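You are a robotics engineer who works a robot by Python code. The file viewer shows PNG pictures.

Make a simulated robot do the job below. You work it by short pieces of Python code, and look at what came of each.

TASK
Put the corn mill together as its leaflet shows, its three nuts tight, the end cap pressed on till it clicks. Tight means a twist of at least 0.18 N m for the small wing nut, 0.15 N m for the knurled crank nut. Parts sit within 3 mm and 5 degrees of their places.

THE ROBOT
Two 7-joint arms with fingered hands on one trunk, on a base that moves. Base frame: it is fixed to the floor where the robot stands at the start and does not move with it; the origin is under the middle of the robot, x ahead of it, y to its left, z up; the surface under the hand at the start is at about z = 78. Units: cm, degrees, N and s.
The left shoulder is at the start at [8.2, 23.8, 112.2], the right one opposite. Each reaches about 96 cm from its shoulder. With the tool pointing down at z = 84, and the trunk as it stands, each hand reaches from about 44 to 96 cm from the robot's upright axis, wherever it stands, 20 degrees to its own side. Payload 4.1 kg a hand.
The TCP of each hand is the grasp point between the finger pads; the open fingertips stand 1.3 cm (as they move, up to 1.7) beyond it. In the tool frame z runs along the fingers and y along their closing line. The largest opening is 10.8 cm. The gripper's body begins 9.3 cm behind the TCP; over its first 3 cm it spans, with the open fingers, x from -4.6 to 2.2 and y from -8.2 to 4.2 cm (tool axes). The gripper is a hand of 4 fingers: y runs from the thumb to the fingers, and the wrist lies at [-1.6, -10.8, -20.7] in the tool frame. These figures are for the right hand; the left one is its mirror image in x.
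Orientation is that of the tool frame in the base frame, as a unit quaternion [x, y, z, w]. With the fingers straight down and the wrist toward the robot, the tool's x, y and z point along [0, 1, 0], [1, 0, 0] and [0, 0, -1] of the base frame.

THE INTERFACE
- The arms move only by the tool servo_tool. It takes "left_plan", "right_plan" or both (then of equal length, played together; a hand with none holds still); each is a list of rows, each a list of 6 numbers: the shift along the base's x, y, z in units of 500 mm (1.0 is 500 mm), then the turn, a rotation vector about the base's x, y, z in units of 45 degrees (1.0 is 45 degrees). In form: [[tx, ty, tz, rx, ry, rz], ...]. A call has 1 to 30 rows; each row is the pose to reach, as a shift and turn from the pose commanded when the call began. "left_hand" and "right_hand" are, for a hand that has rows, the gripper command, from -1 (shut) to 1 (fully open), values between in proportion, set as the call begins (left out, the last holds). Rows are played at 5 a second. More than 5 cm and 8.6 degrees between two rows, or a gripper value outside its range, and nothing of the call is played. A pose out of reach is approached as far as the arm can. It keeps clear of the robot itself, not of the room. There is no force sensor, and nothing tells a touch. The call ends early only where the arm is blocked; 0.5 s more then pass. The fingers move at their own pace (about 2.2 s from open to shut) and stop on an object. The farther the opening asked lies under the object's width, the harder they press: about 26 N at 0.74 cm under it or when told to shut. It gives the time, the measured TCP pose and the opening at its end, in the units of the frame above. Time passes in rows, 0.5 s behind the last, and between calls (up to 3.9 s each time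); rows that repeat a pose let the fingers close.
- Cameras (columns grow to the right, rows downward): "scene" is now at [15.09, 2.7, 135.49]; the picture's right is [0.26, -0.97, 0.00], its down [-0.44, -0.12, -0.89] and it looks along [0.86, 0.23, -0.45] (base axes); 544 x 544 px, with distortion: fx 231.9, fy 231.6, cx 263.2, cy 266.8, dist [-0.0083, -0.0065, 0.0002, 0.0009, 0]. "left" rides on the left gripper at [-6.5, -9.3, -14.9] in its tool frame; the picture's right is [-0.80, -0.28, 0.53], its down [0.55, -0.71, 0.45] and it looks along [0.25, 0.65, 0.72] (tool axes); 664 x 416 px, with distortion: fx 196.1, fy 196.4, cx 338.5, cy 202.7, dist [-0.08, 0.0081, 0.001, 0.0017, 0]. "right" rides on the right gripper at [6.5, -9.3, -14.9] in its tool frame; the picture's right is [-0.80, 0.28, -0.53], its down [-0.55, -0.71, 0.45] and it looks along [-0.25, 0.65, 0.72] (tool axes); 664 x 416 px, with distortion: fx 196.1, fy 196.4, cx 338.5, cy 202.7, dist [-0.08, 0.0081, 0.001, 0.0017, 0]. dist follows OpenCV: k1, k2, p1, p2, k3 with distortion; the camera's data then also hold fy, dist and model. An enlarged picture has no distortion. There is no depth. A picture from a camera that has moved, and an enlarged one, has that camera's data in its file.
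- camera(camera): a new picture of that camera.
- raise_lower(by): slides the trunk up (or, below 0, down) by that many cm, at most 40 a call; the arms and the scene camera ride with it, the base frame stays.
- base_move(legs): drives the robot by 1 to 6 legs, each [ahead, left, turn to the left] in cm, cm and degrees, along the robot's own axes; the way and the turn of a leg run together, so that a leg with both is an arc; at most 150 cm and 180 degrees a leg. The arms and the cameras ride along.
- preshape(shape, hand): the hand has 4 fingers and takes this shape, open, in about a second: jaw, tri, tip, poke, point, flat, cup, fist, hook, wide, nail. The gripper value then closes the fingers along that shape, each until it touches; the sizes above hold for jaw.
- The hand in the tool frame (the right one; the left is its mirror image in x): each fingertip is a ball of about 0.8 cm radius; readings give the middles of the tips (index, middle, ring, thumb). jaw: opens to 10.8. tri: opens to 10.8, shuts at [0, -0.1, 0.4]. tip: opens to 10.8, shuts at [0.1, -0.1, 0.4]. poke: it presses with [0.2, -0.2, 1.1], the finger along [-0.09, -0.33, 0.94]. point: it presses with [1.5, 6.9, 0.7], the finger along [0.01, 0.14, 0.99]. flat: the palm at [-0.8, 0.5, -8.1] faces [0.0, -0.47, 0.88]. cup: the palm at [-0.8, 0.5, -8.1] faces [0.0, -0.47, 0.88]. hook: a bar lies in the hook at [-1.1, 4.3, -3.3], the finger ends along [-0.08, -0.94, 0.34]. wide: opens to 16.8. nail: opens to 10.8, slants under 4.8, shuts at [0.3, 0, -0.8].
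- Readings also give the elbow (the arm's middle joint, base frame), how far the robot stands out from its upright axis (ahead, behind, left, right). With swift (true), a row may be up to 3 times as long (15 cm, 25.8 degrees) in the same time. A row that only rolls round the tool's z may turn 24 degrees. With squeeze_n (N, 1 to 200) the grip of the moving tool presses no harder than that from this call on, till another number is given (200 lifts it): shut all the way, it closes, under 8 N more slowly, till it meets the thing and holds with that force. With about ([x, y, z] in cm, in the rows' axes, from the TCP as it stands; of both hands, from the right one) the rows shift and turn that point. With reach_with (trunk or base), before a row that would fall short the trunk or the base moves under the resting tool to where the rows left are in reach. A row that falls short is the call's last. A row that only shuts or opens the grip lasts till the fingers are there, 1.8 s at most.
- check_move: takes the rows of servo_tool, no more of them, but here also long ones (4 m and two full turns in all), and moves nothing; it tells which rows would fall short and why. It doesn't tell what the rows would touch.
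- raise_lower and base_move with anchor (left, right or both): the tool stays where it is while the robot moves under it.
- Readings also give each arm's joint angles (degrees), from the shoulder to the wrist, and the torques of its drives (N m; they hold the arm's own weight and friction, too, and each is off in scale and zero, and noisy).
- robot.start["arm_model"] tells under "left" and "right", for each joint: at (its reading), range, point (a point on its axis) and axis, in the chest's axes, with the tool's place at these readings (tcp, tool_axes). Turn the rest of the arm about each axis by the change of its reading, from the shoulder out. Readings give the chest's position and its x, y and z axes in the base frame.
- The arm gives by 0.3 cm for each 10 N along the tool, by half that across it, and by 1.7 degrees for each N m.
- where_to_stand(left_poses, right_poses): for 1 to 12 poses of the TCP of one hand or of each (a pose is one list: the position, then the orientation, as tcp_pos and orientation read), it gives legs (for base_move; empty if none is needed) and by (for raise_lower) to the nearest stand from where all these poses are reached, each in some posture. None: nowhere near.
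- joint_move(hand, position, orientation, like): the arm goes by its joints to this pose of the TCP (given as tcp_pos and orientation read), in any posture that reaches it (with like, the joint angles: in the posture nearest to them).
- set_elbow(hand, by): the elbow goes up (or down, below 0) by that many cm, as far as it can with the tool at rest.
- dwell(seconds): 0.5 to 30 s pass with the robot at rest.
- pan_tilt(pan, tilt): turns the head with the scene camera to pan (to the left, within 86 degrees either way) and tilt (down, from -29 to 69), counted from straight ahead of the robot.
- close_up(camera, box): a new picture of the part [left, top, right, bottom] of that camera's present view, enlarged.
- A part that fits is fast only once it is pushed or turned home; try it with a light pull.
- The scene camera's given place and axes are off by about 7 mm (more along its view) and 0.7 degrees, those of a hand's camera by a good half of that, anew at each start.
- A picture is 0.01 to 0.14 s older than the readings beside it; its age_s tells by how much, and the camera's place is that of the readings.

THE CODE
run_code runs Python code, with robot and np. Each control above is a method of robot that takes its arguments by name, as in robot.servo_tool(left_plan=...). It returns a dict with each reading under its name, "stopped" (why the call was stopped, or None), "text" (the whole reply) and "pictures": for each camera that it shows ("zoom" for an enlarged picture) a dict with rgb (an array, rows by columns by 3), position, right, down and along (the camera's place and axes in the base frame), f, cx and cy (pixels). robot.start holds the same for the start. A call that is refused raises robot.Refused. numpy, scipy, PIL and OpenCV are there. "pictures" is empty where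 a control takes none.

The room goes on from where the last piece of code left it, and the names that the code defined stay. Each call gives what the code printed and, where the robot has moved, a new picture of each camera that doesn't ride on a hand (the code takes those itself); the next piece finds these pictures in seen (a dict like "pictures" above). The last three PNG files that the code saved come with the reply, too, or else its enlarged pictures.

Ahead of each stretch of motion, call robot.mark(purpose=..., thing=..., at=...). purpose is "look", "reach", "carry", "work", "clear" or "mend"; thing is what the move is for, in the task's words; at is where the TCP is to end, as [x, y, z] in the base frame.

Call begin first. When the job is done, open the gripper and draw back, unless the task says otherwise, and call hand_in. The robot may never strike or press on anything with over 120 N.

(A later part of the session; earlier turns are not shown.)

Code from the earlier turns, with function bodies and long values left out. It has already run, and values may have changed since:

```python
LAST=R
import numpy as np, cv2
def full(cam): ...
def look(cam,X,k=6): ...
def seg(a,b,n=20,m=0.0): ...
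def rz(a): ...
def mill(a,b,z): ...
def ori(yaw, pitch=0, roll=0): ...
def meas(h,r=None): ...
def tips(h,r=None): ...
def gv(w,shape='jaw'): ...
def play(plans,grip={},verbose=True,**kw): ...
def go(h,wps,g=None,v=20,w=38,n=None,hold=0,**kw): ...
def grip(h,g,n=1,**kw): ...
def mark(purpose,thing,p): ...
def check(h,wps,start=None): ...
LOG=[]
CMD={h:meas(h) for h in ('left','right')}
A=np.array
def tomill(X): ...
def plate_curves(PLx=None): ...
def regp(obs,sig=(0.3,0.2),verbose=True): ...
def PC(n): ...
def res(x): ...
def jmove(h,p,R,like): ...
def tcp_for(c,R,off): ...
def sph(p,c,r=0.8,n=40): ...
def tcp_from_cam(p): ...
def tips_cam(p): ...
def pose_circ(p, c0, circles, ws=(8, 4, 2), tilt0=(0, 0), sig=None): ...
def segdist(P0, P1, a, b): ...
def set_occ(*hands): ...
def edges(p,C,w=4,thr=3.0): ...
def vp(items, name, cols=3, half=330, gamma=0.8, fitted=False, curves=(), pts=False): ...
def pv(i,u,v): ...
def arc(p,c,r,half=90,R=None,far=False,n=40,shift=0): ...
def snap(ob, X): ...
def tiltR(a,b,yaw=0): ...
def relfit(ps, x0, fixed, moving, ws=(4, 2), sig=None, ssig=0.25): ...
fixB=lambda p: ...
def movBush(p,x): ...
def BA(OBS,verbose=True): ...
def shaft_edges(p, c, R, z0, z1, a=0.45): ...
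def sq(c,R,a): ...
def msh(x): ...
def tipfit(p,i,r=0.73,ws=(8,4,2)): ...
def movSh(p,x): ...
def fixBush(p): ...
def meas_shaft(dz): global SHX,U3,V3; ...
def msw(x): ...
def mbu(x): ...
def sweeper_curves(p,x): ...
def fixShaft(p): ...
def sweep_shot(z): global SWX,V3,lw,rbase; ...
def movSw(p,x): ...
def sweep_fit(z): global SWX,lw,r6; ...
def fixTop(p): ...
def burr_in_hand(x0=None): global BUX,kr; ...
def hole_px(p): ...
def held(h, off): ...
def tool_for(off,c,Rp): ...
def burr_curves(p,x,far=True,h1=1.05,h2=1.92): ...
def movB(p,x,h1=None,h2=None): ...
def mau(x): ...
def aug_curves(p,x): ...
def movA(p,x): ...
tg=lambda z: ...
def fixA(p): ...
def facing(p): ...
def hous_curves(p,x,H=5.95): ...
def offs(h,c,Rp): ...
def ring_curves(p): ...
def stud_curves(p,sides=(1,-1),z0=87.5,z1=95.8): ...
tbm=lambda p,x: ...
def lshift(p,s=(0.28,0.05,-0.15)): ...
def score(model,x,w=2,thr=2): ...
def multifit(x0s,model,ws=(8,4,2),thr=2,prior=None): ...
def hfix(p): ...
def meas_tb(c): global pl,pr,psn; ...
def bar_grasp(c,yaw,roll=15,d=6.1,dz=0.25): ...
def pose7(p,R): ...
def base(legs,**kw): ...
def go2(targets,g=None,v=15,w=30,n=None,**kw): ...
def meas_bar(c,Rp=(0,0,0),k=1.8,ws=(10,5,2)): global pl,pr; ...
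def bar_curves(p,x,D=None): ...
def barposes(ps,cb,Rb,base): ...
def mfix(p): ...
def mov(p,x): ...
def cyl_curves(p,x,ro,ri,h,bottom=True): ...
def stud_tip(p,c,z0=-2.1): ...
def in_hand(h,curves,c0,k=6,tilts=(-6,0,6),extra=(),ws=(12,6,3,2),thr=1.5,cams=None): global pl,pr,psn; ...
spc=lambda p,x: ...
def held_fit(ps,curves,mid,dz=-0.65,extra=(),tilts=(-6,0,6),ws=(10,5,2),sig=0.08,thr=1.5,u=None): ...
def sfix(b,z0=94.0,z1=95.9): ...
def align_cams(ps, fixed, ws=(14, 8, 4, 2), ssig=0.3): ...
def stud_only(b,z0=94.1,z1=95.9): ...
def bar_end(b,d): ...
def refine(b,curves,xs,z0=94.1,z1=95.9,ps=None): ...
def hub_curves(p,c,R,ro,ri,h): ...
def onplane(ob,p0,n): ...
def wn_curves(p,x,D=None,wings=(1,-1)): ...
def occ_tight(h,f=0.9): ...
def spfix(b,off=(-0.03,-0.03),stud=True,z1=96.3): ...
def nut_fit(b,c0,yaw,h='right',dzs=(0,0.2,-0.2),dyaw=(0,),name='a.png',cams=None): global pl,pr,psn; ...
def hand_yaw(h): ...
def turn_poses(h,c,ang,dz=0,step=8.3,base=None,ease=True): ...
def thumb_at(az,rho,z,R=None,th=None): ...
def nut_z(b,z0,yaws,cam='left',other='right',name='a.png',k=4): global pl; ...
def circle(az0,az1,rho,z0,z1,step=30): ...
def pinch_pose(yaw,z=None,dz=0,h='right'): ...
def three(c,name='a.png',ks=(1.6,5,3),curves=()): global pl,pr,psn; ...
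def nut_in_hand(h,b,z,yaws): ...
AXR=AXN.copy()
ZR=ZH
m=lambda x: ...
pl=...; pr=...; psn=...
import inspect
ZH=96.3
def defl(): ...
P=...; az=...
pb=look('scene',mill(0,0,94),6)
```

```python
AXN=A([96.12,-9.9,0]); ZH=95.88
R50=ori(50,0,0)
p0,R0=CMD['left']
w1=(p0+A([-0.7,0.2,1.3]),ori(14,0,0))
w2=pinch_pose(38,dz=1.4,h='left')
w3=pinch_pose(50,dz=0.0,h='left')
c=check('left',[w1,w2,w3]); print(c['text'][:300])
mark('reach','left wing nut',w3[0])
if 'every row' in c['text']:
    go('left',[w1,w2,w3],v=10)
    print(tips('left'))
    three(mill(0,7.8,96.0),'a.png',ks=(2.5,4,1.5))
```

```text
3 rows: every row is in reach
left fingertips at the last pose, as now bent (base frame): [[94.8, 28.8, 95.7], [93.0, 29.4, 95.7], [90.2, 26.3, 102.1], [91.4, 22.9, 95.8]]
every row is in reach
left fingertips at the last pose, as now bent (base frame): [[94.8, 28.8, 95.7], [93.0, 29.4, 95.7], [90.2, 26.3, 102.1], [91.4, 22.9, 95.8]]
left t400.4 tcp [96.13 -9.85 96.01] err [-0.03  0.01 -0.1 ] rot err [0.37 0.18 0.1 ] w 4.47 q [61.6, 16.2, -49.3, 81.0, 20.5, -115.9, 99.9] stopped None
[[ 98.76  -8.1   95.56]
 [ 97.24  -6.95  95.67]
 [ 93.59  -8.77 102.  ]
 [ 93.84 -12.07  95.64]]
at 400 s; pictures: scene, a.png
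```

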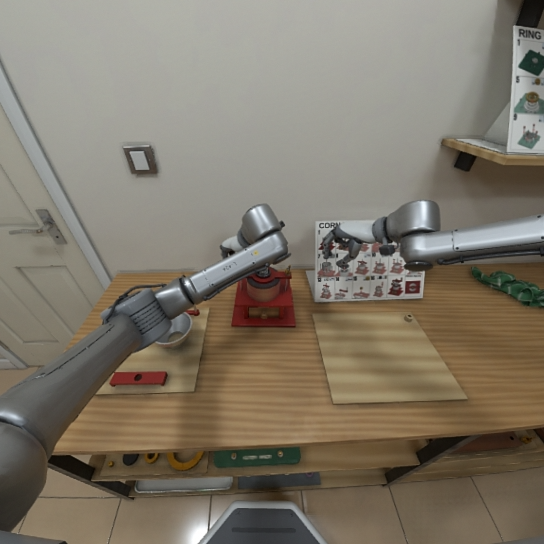

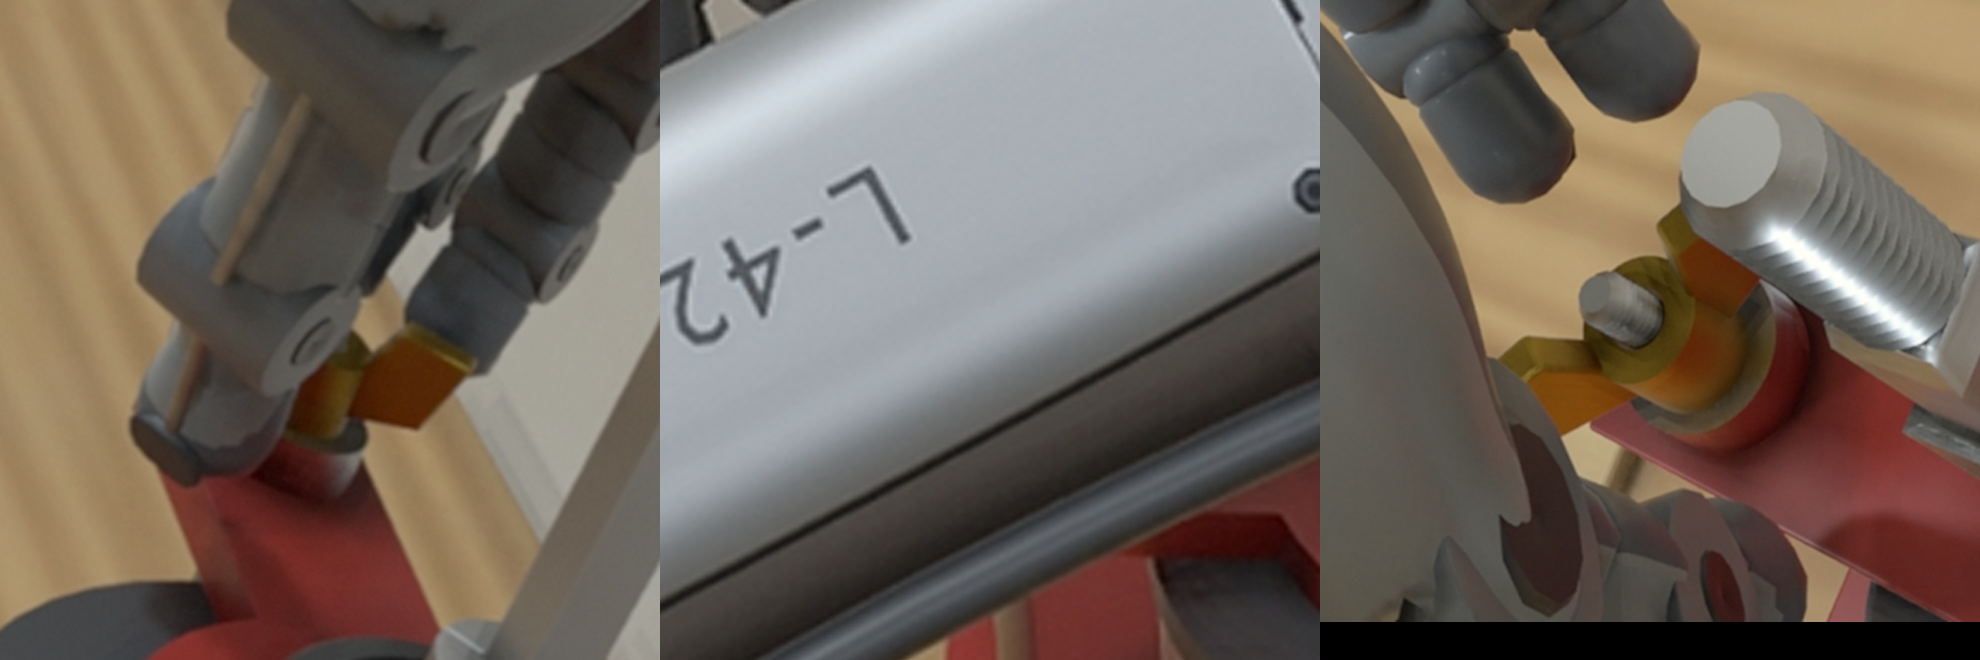

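```python
def rep(h):
    r=LAST; print(' yaw %.0f'%hand_yaw(h),'w',r[h+'_width'],[r[h+'_fingertips'][i] for i in (0,1,3)],'tq',r[h+'_joint torques'][3:])
mark('work','left wing nut',CMD['left'][0])
grip('left',-1,squeeze_n=20); rep('left')
play({'left':turn_poses('left',AXN,-35,step=6)}); rep('left')
three(mill(0,7.8,96.0),'a.png',ks=(2.5,4,1.5))
```

```text
left t402.7 tcp [95.99 -9.74 96.01] err [-0.17  0.12 -0.1 ] rot err [ 0.43  0.28 -0.13] w 0.27 q [61.6, 16.2, -49.3, 81.0, 20.4, -115.8, 99.7] stopped None
 yaw 50 w 0.27 [[-0.82, 0.73, 0.47], [1.02, 0.49, 0.29], [0.01, -1.32, 0.36]] tq [3.57, -1.56, 0.46, 0.21]
left t404.6 tcp [95.99 -9.74 96.  ] err [-0.18  0.15 -0.11] rot err [0.5  0.3  0.17] w 0.15 q [58.3, 26.6, -51.4, 94.2, 26.4, -97.4, 75.1] stopped None
 yaw 15 w 0.15 [[-0.99, 0.52, 0.55], [1.01, 0.27, 0.3], [-0.05, -1.32, 0.27]] tq [4.14, -1.65, 0.91, 0.26]
at 405 s; pictures: scene, a.png
```

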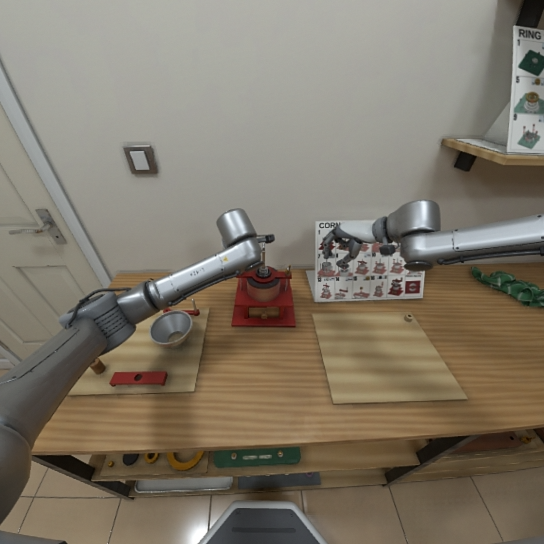

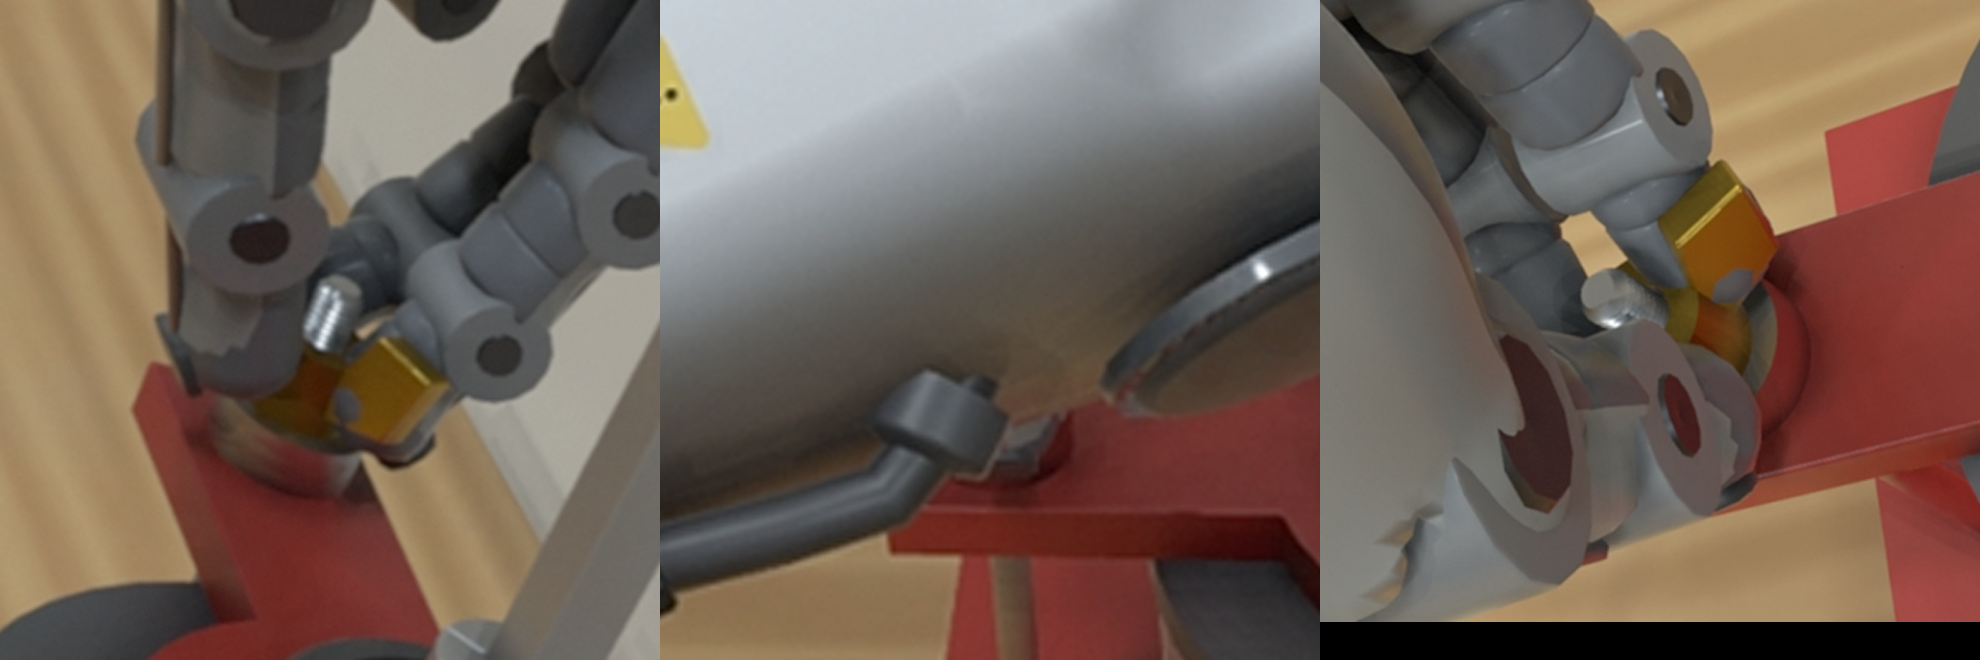

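```python
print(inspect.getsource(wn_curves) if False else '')
S=A([96.12,-9.9,95.86])
for yw in (50,35,20):
    its=[]
    vp([(pr,S,4),(pl,S,2)],'y%d.png'%yw,half=300,curves=wn_curves(pl,[S[0],S[1],S[2],0,0,yw]))
print(tips('left')-S)
```

```text
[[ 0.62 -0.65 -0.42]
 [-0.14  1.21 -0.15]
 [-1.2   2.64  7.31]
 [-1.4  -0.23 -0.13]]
at 405 s; pictures: y50.png, y35.png, y20.png
```

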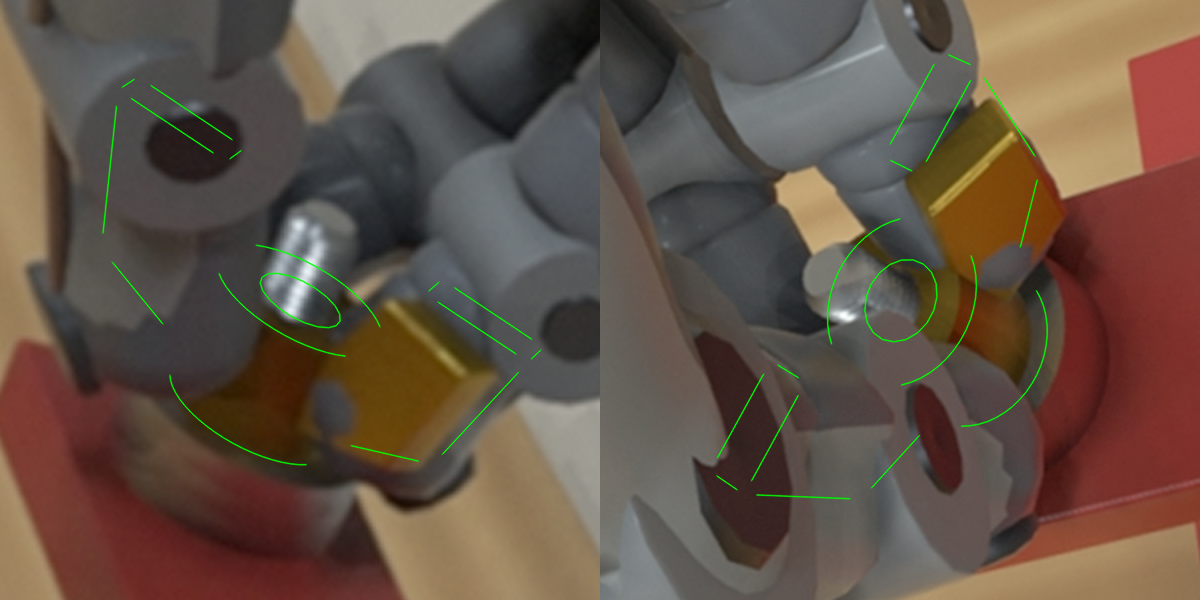

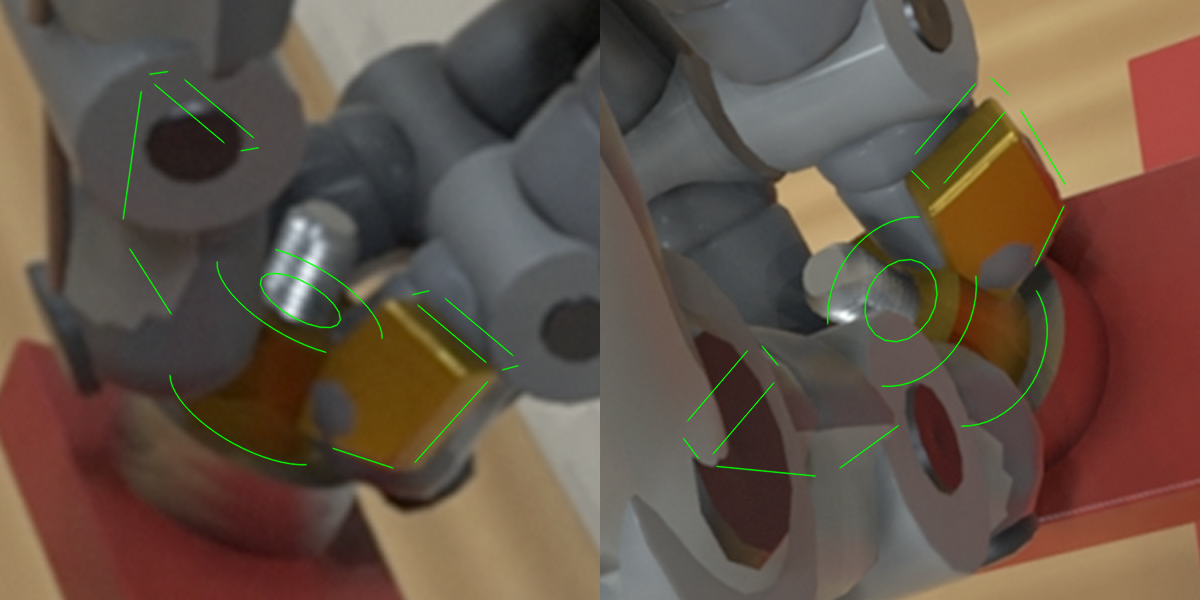

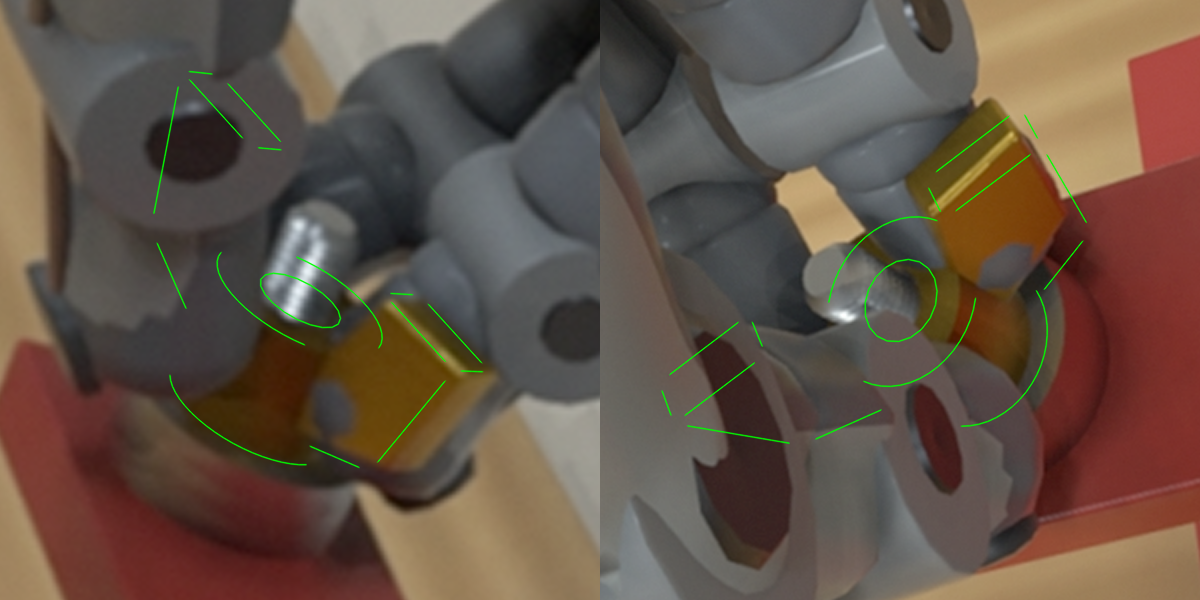

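```python
def wingview(S,yaws,name='a.png',ks=(3,1.8)):
    global pr,pl
    pr=look('right',S,6); pl=look('left',S,6)
    cs=[]
    for yw in yaws:
        for sg in (0,180):
            d=rz(yw+90+sg)@A([1,0,0]); cs.append(seg(S+d*1.0+[0,0,0.85],S+d*1.85+[0,0,0.75]))
    vp([(pr,S,ks[0]),(pl,S,ks[1])],name,half=400,curves=cs)
play({'left':turn_poses('left',AXN,-30,step=6)}); rep('left')
wingview(A([96.12,-9.9,95.86]),(26,11,-4))
```

```text
left t406.3 tcp [96.23 -9.69 96.11] err [0.06 0.23 0.  ] rot err [ 0.1  -0.46  1.1 ] w 0.24 q [56.6, 33.6, -49.9, 98.2, 37.3, -79.6, 49.8] stopped None
 yaw -15 w 0.24 [[-0.78, 0.8, 0.46], [1.09, -0.38, -0.07], [-0.02, -1.29, 0.17]] tq [4.75, -0.8, 1.64, 0.09]
at 406 s; pictures: scene, a.png
```

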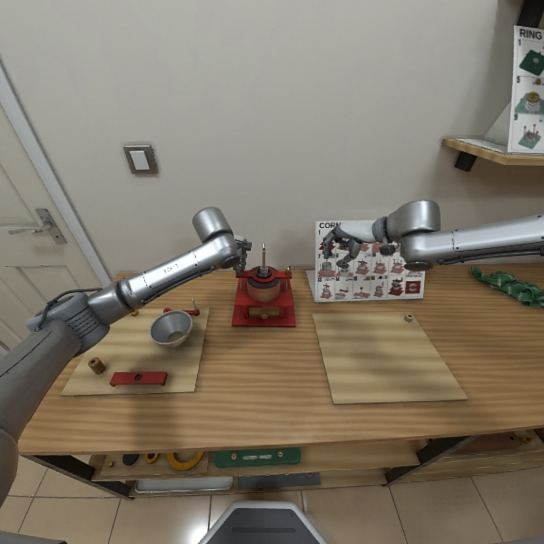

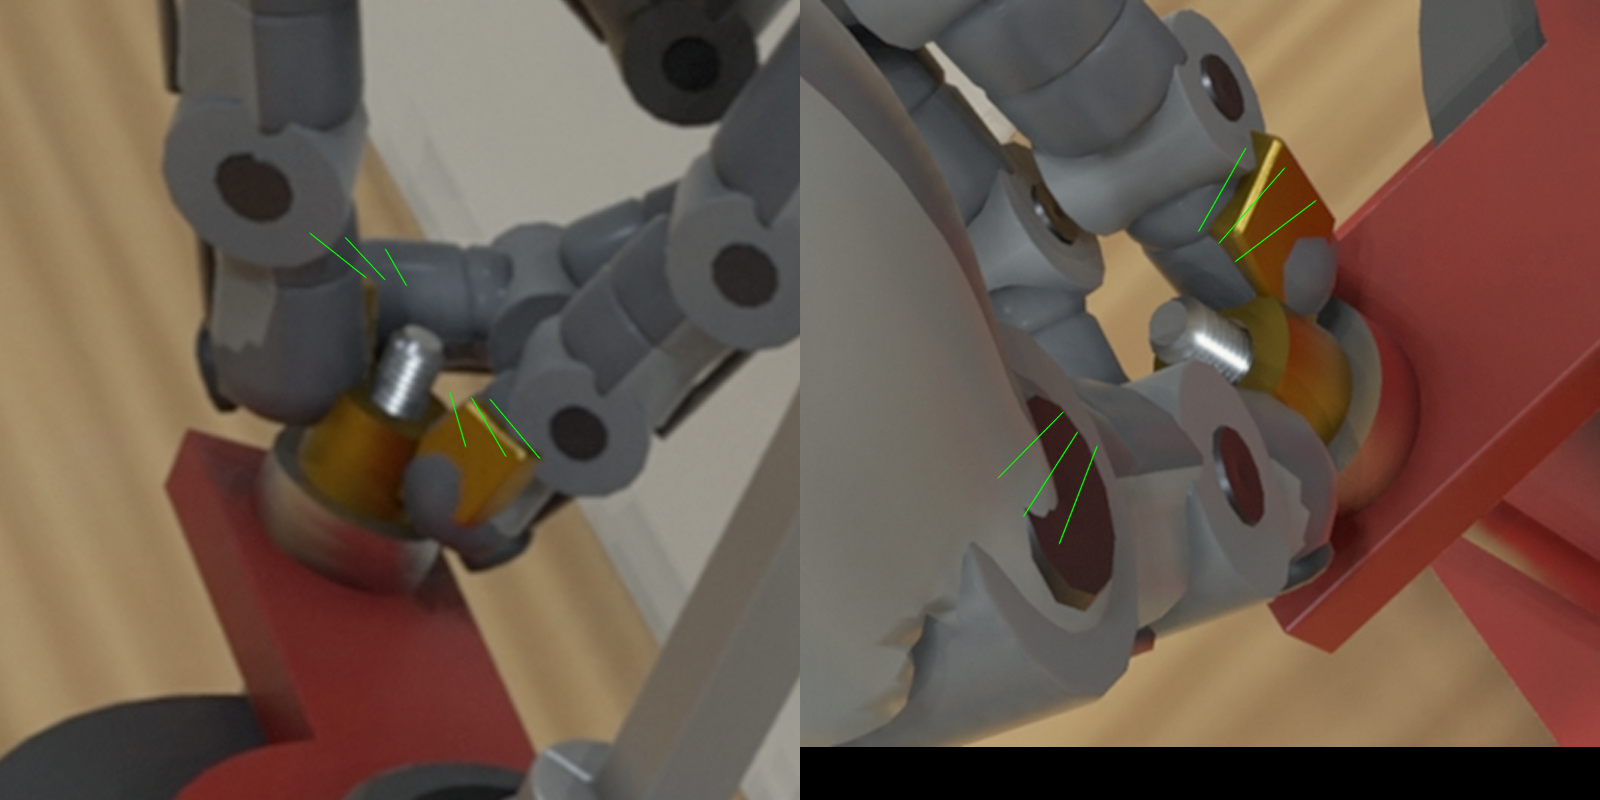

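```python
play({'left':turn_poses('left',AXN,-15,step=4)}); rep('left')
wingview(A([96.12,-9.9,95.86]),(26,11,-4))
LA0=full('left') if 'full' in globals() else None
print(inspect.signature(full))
```

```text
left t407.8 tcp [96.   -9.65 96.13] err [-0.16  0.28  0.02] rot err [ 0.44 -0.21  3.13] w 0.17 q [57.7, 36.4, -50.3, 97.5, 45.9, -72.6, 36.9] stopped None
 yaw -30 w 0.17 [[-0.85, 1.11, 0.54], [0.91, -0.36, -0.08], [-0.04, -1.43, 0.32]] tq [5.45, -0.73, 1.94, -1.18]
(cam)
at 408 s; pictures: scene, a.png
```

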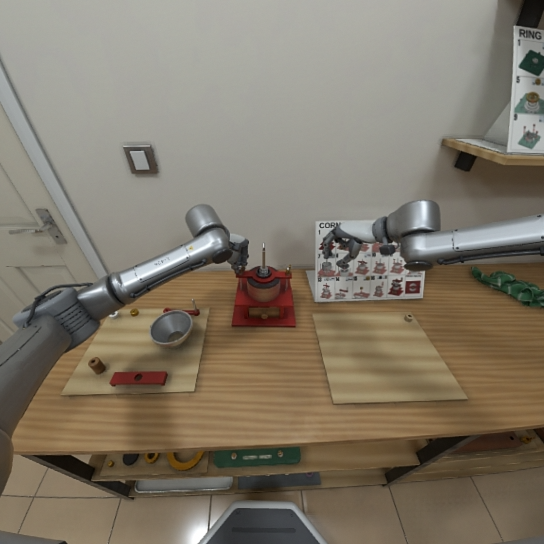

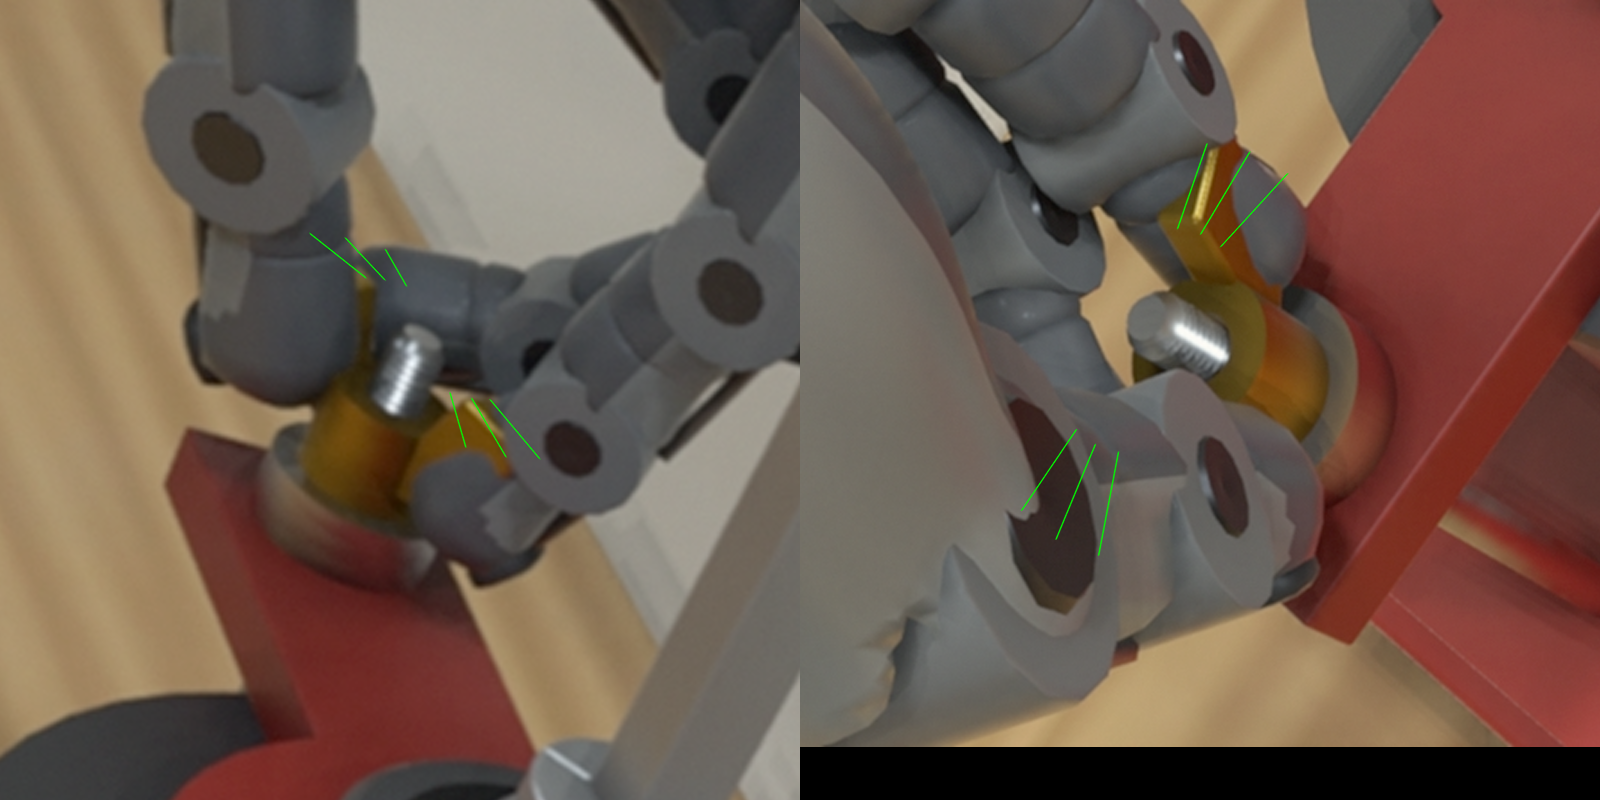

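```python
mark('clear','left wing nut',CMD['left'][0]+[0,0,5])
P=turn_poses('left',AXN,8,step=3,ease=False)
play({'left':P+[P[-1]]*2},{'left':gv(4.6,'tri')},squeeze_n=200); rep('left')
wingview(A([96.12,-9.9,95.86]),(26,11,-4))
print(AXR,ZR)
```

```text
left t409.3 tcp [96.22 -9.83 96.08] err [ 0.05  0.09 -0.03] rot err [ 0.14 -0.32  0.08] w 4.79 q [57.3, 35.4, -50.3, 97.9, 42.6, -74.9, 42.1] stopped None
 yaw -22 w 4.79 [[-1.01, 3.09, 0.38], [0.81, 3.19, 0.46], [0.22, -3.53, 0.29]] tq [3.19, -1.33, 0.53, 0.1]
[ 95.93 -25.49   0.  ] 95.92
at 409 s; pictures: scene, a.png
```

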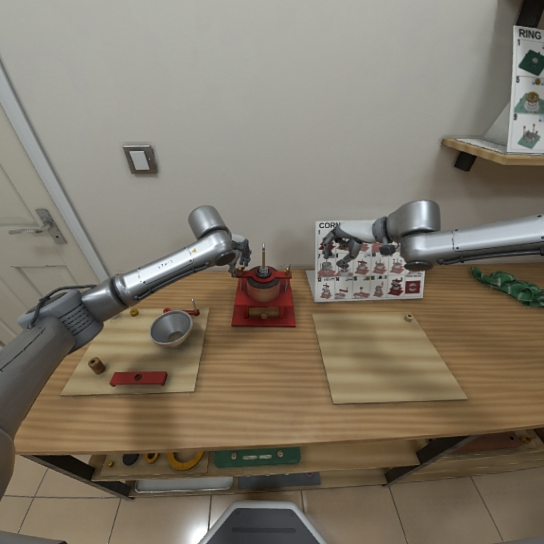

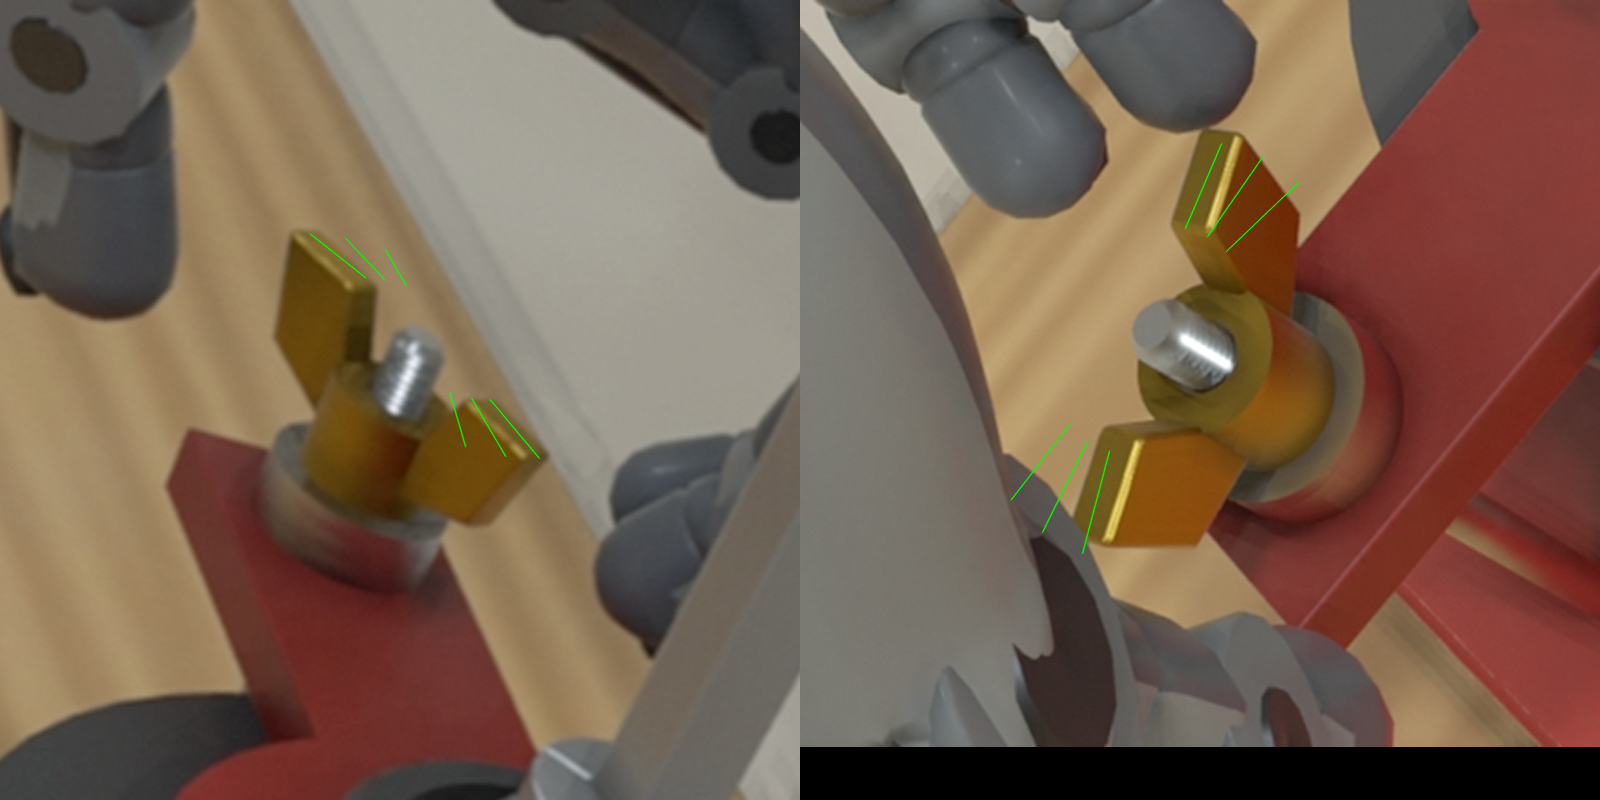

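```python
AXL=AXN.copy(); AXN=AXR.copy(); ZH=95.95
pl0,Rl0=CMD['left']
HOP=A([80.5,10,86.4])
wl=[(pl0+A([0,0.3,3.2]),Rl0),(A([90,-1,101]),ori(-15,0,0)),(HOP+[0,0,10.5],ori(-5,0,0))]
wr=[(A([94.6,-30,101.5]),ori(50,6,0)),pinch_pose(55,dz=2.6),pinch_pose(55,dz=0)]
for h,w in (('left',wl),('right',wr)):
    c=check(h,w); print(c['text'][:200])
mark('reach','right wing nut',wr[-1][0])
go2({'left':wl,'right':wr},{'right':gv(4.5,'tri')},v=14)
print(tips('right')-AXN)
def wingview2(S,yaws,name='a.png',ks=(1.8,5)):
    global pr,psn
    pr=look('right',S,6); psn=look('scene',S,6)
    cs=[]
    for yw in yaws:
        for sg in (0,180):
            d=rz(yw+90+sg)@A([1,0,0]); cs.append(seg(S+d*1.0+[0,0,0.85],S+d*1.85+[0,0,0.75]))
    vp([(pr,S,ks[0]),(psn,S,ks[1])],name,half=400,curves=cs)
SR=A([95.9,-25.5,95.86])
wingview2(SR,(65,50,35))
```

```text
3 rows: every row is in reach
left fingertips at the last pose, as now bent (base frame): [[74.3, 39.0, 96.5], [73.9, 40.8, 96.5], [69.5, 41.3, 103.0], [67.6, 38.3, 96.6]]
every row is in reach
left fingertips at the last pose, as now bent (base frame): [[74.3, 39.0, 96.5], [73.9, 40.8, 96.5], [69.5, 41.3, 103.0], [67.6, 38.3, 96.6]]
3 rows: every row is in reach
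right fingertips at the last pose, as now bent (base frame): [[98.1, 13.8, 95.8], [99.9, 13.3, 95.8], [101.0, 10.2, 102.2], [98.2, 9.6, 95.9]]
every row is in reach
right fingertips at the last pose, as now bent (base frame): [[98.1, 13.8, 95.8], [99.9, 13.3, 95.8], [101.0, 10.2, 102.2], [98.2, 9.6, 95.9]]
left t412.7 tcp [80.53 10.17 96.83] err [ 0.03  0.17 -0.07] rot err [ 0.19  0.12 -0.02] w 4.73 q [32.2, 63.3, -35.8, 132.8, 41.0, -82.3, 58.8] stopped None
right t412.7 tcp [ 95.93 -25.56  96.38] err [-0.03 -0.11  0.2 ] rot err [ 0.05  0.1  -0.15] w 4.33 q [111.4, 36.8, -144.6, 87.8, 42.9, 14.3, 78.1] stopped None
[[  1.     2.95  95.99]
 [  2.5    1.84  95.99]
 [  1.79  -2.33 102.41]
 [ -1.47  -2.74  96.15]]
at 413 s; pictures: scene, a.png
```

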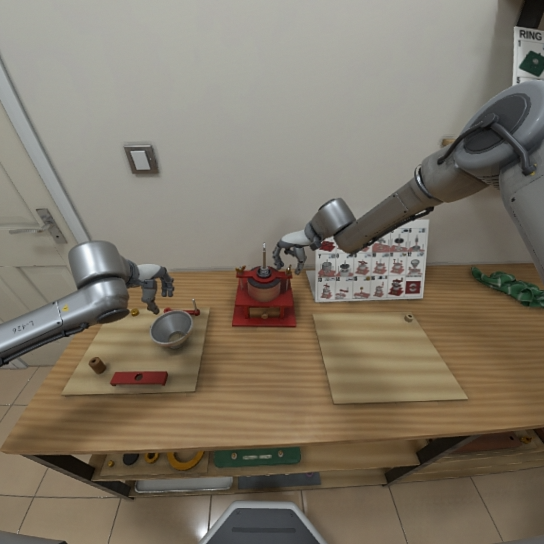

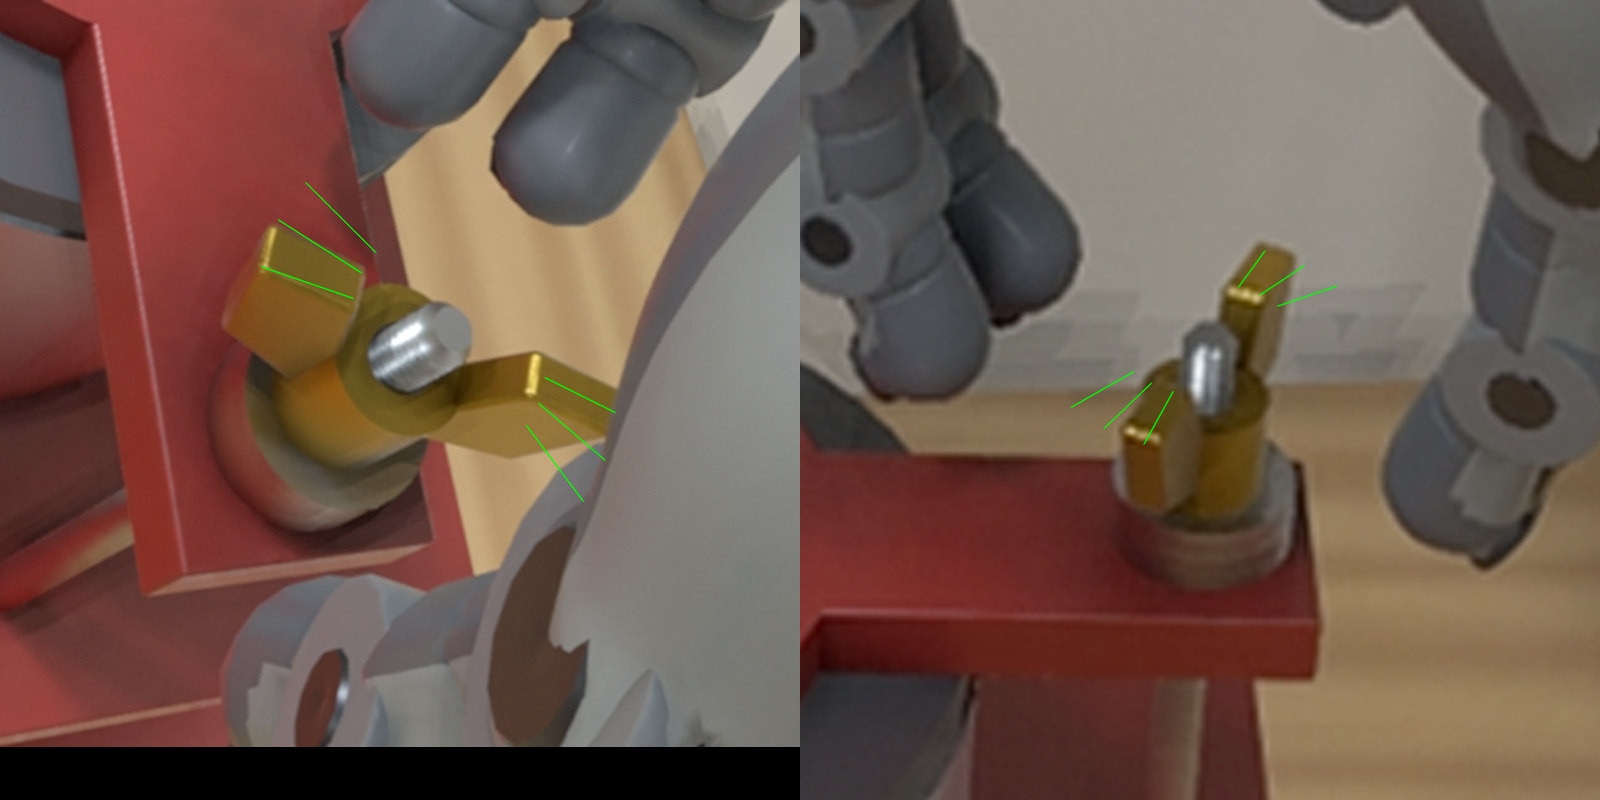

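```python
def zlag(h):
    p,R=meas(h); from scipy.spatial.transform import Rotation as Ro
    return np.degrees(Ro.from_matrix(R@CMD[h][1].T).as_rotvec())[2]
mark('work','right wing nut',CMD['right'][0])
grip('right',-1,squeeze_n=20); rep('right')
play({'right':turn_poses('right',AXN,-35,step=6)}); rep('right'); print(zlag('right'))
wingview2(SR,(65,45,25))
```

```text
right t414.8 tcp [ 95.92 -25.5   96.39] err [-0.04 -0.05  0.21] rot err [ 0.05  0.1  -0.04] w 0.73 q [111.4, 36.8, -144.6, 87.9, 42.9, 14.3, 78.1] stopped None
 yaw 55 w 0.73 [[0.89, 0.77, 0.46], [-1.05, 0.87, 0.43], [0.04, -1.48, 0.32]] tq [-6.04, 0.23, 0.19, 0.3]
right t416.7 tcp [ 95.88 -25.41  96.6 ] err [-0.09  0.06  0.42] rot err [0.   0.32 0.24] w 0.38 q [106.6, 42.2, -126.6, 99.4, 51.7, -26.2, 90.9] stopped None
 yaw 20 w 0.38 [[0.91, 0.31, 0.27], [-1.15, 0.72, 0.41], [0.03, -0.82, 0.07]] tq [-3.72, -0.23, -0.13, 0.22]
0.24232488417294096
at 417 s; pictures: scene, a.png
```

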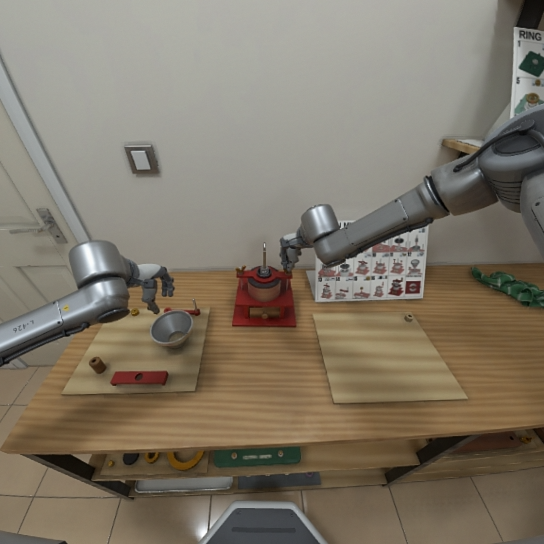

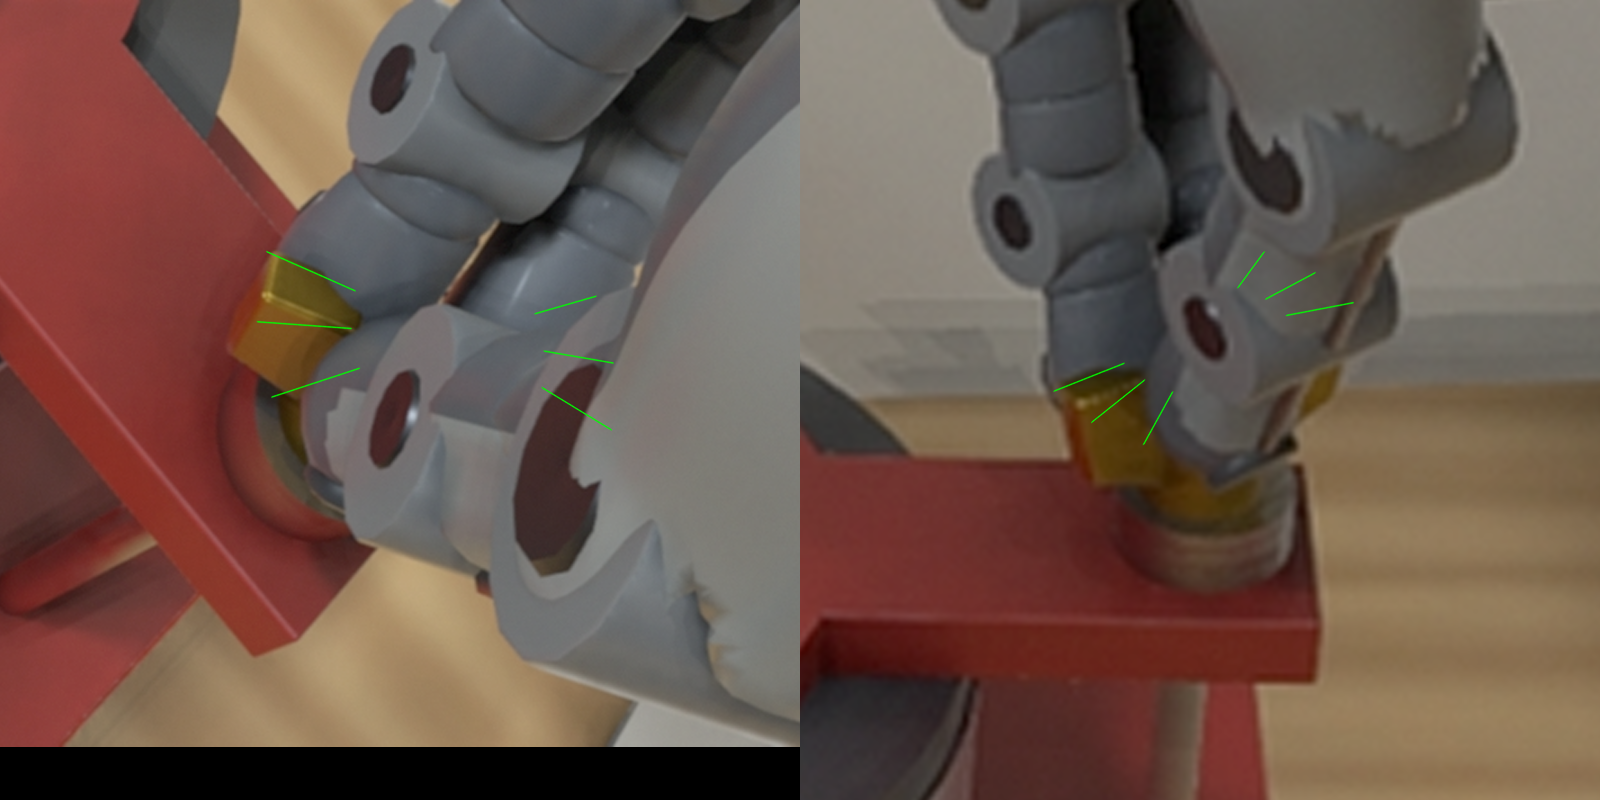

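```python
for st in (-22,-10,-8):
    play({'right':turn_poses('right',AXN,st,step=5)}); rep('right'); print(zlag('right'))
    if zlag('right')>1.1: break
wingview2(SR,(45,25,5))
```

```text
right t418.5 tcp [ 95.91 -25.47  96.63] err [-0.07  0.02  0.45] rot err [0.25 0.03 0.03] w 0.34 q [106.9, 39.2, -123.7, 100.9, 55.5, -43.6, 108.6] stopped None
 yaw -2 w 0.34 [[0.81, 0.26, 0.3], [-0.94, 0.82, 0.39], [0.05, -0.79, 0.22]] tq [-2.73, 0.14, -0.47, 0.33]
0.030921341292913993
right t419.6 tcp [ 95.99 -25.44  96.73] err [0.02 0.06 0.55] rot err [ 0.36 -0.19  0.22] w 0.23 q [107.8, 36.8, -123.5, 100.4, 59.6, -49.7, 115.6] stopped None
 yaw -12 w 0.23 [[0.91, 0.15, 0.3], [-0.94, 0.82, 0.39], [0.1, -0.82, 0.19]] tq [-2.13, 0.57, -0.46, 0.08]
0.21663745853913885
right t420.7 tcp [ 96.03 -25.45  96.64] err [0.05 0.06 0.46] rot err [ 0.2  -0.16  0.34] w 0.34 q [107.9, 34.9, -122.5, 99.1, 63.9, -54.7, 119.9] stopped None
 yaw -20 w 0.34 [[0.91, 0.15, 0.3], [-0.97, 0.8, 0.38], [0.1, -0.82, 0.19]] tq [-2.63, 0.39, -0.47, 0.23]
0.34478964002351675
at 421 s; pictures: scene, a.png
```

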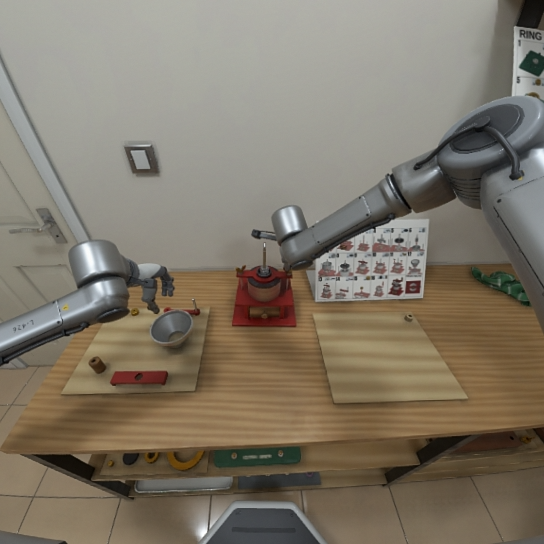

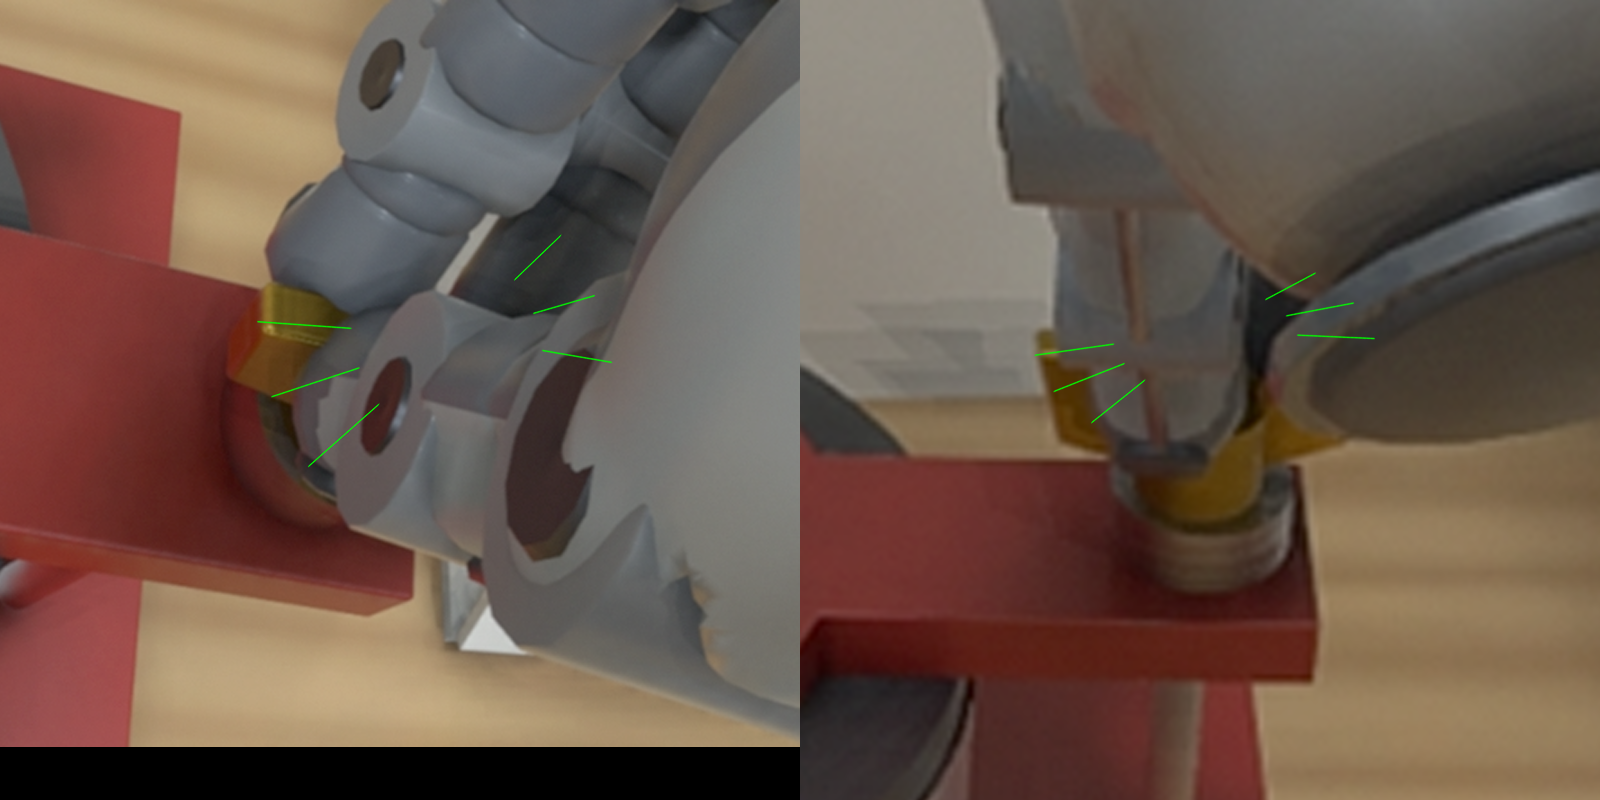

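```python
for st in (-15,-10,-8):
    play({'right':turn_poses('right',AXN,st,step=5)}); rep('right'); print(zlag('right'))
    if zlag('right')>1.1: break
wingview2(SR,(5,-15,-35))
```

```text
right t422.0 tcp [ 96.08 -25.51  96.74] err [0.11 0.01 0.56] rot err [ 0.24 -0.41  0.33] w 0.34 q [108.2, 30.9, -121.3, 95.8, 72.2, -63.1, 128.7] stopped None
 yaw -35 w 0.34 [[0.91, 0.15, 0.3], [-1.01, 0.93, 0.38], [0.1, -0.82, 0.19]] tq [-1.85, 0.48, -0.46, 0.33]
0.32589228468842796
right t423.1 tcp [ 96.1  -25.55  96.73] err [ 0.14 -0.03  0.55] rot err [0.22 0.05 0.4 ] w 0.35 q [107.8, 28.2, -119.7, 91.6, 78.9, -68.8, 132.5] stopped None
 yaw -45 w 0.35 [[0.91, 0.15, 0.3], [-0.91, 0.77, 0.27], [0.1, -0.82, 0.19]] tq [-2.01, 0.52, -0.08, 0.23]
0.39879962510017253
right t424.2 tcp [ 96.1  -25.57  96.74] err [ 0.15 -0.04  0.56] rot err [ 0.26 -0.2   0.12] w 0.36 q [108.0, 25.8, -119.4, 88.2, 84.3, -72.3, 136.2] stopped None
 yaw -53 w 0.36 [[0.91, 0.15, 0.3], [-0.97, 0.9, 0.43], [0.1, -0.82, 0.19]] tq [-1.33, 0.54, 0.02, 0.41]
0.12175289365729158
at 424 s; pictures: scene, a.png
```

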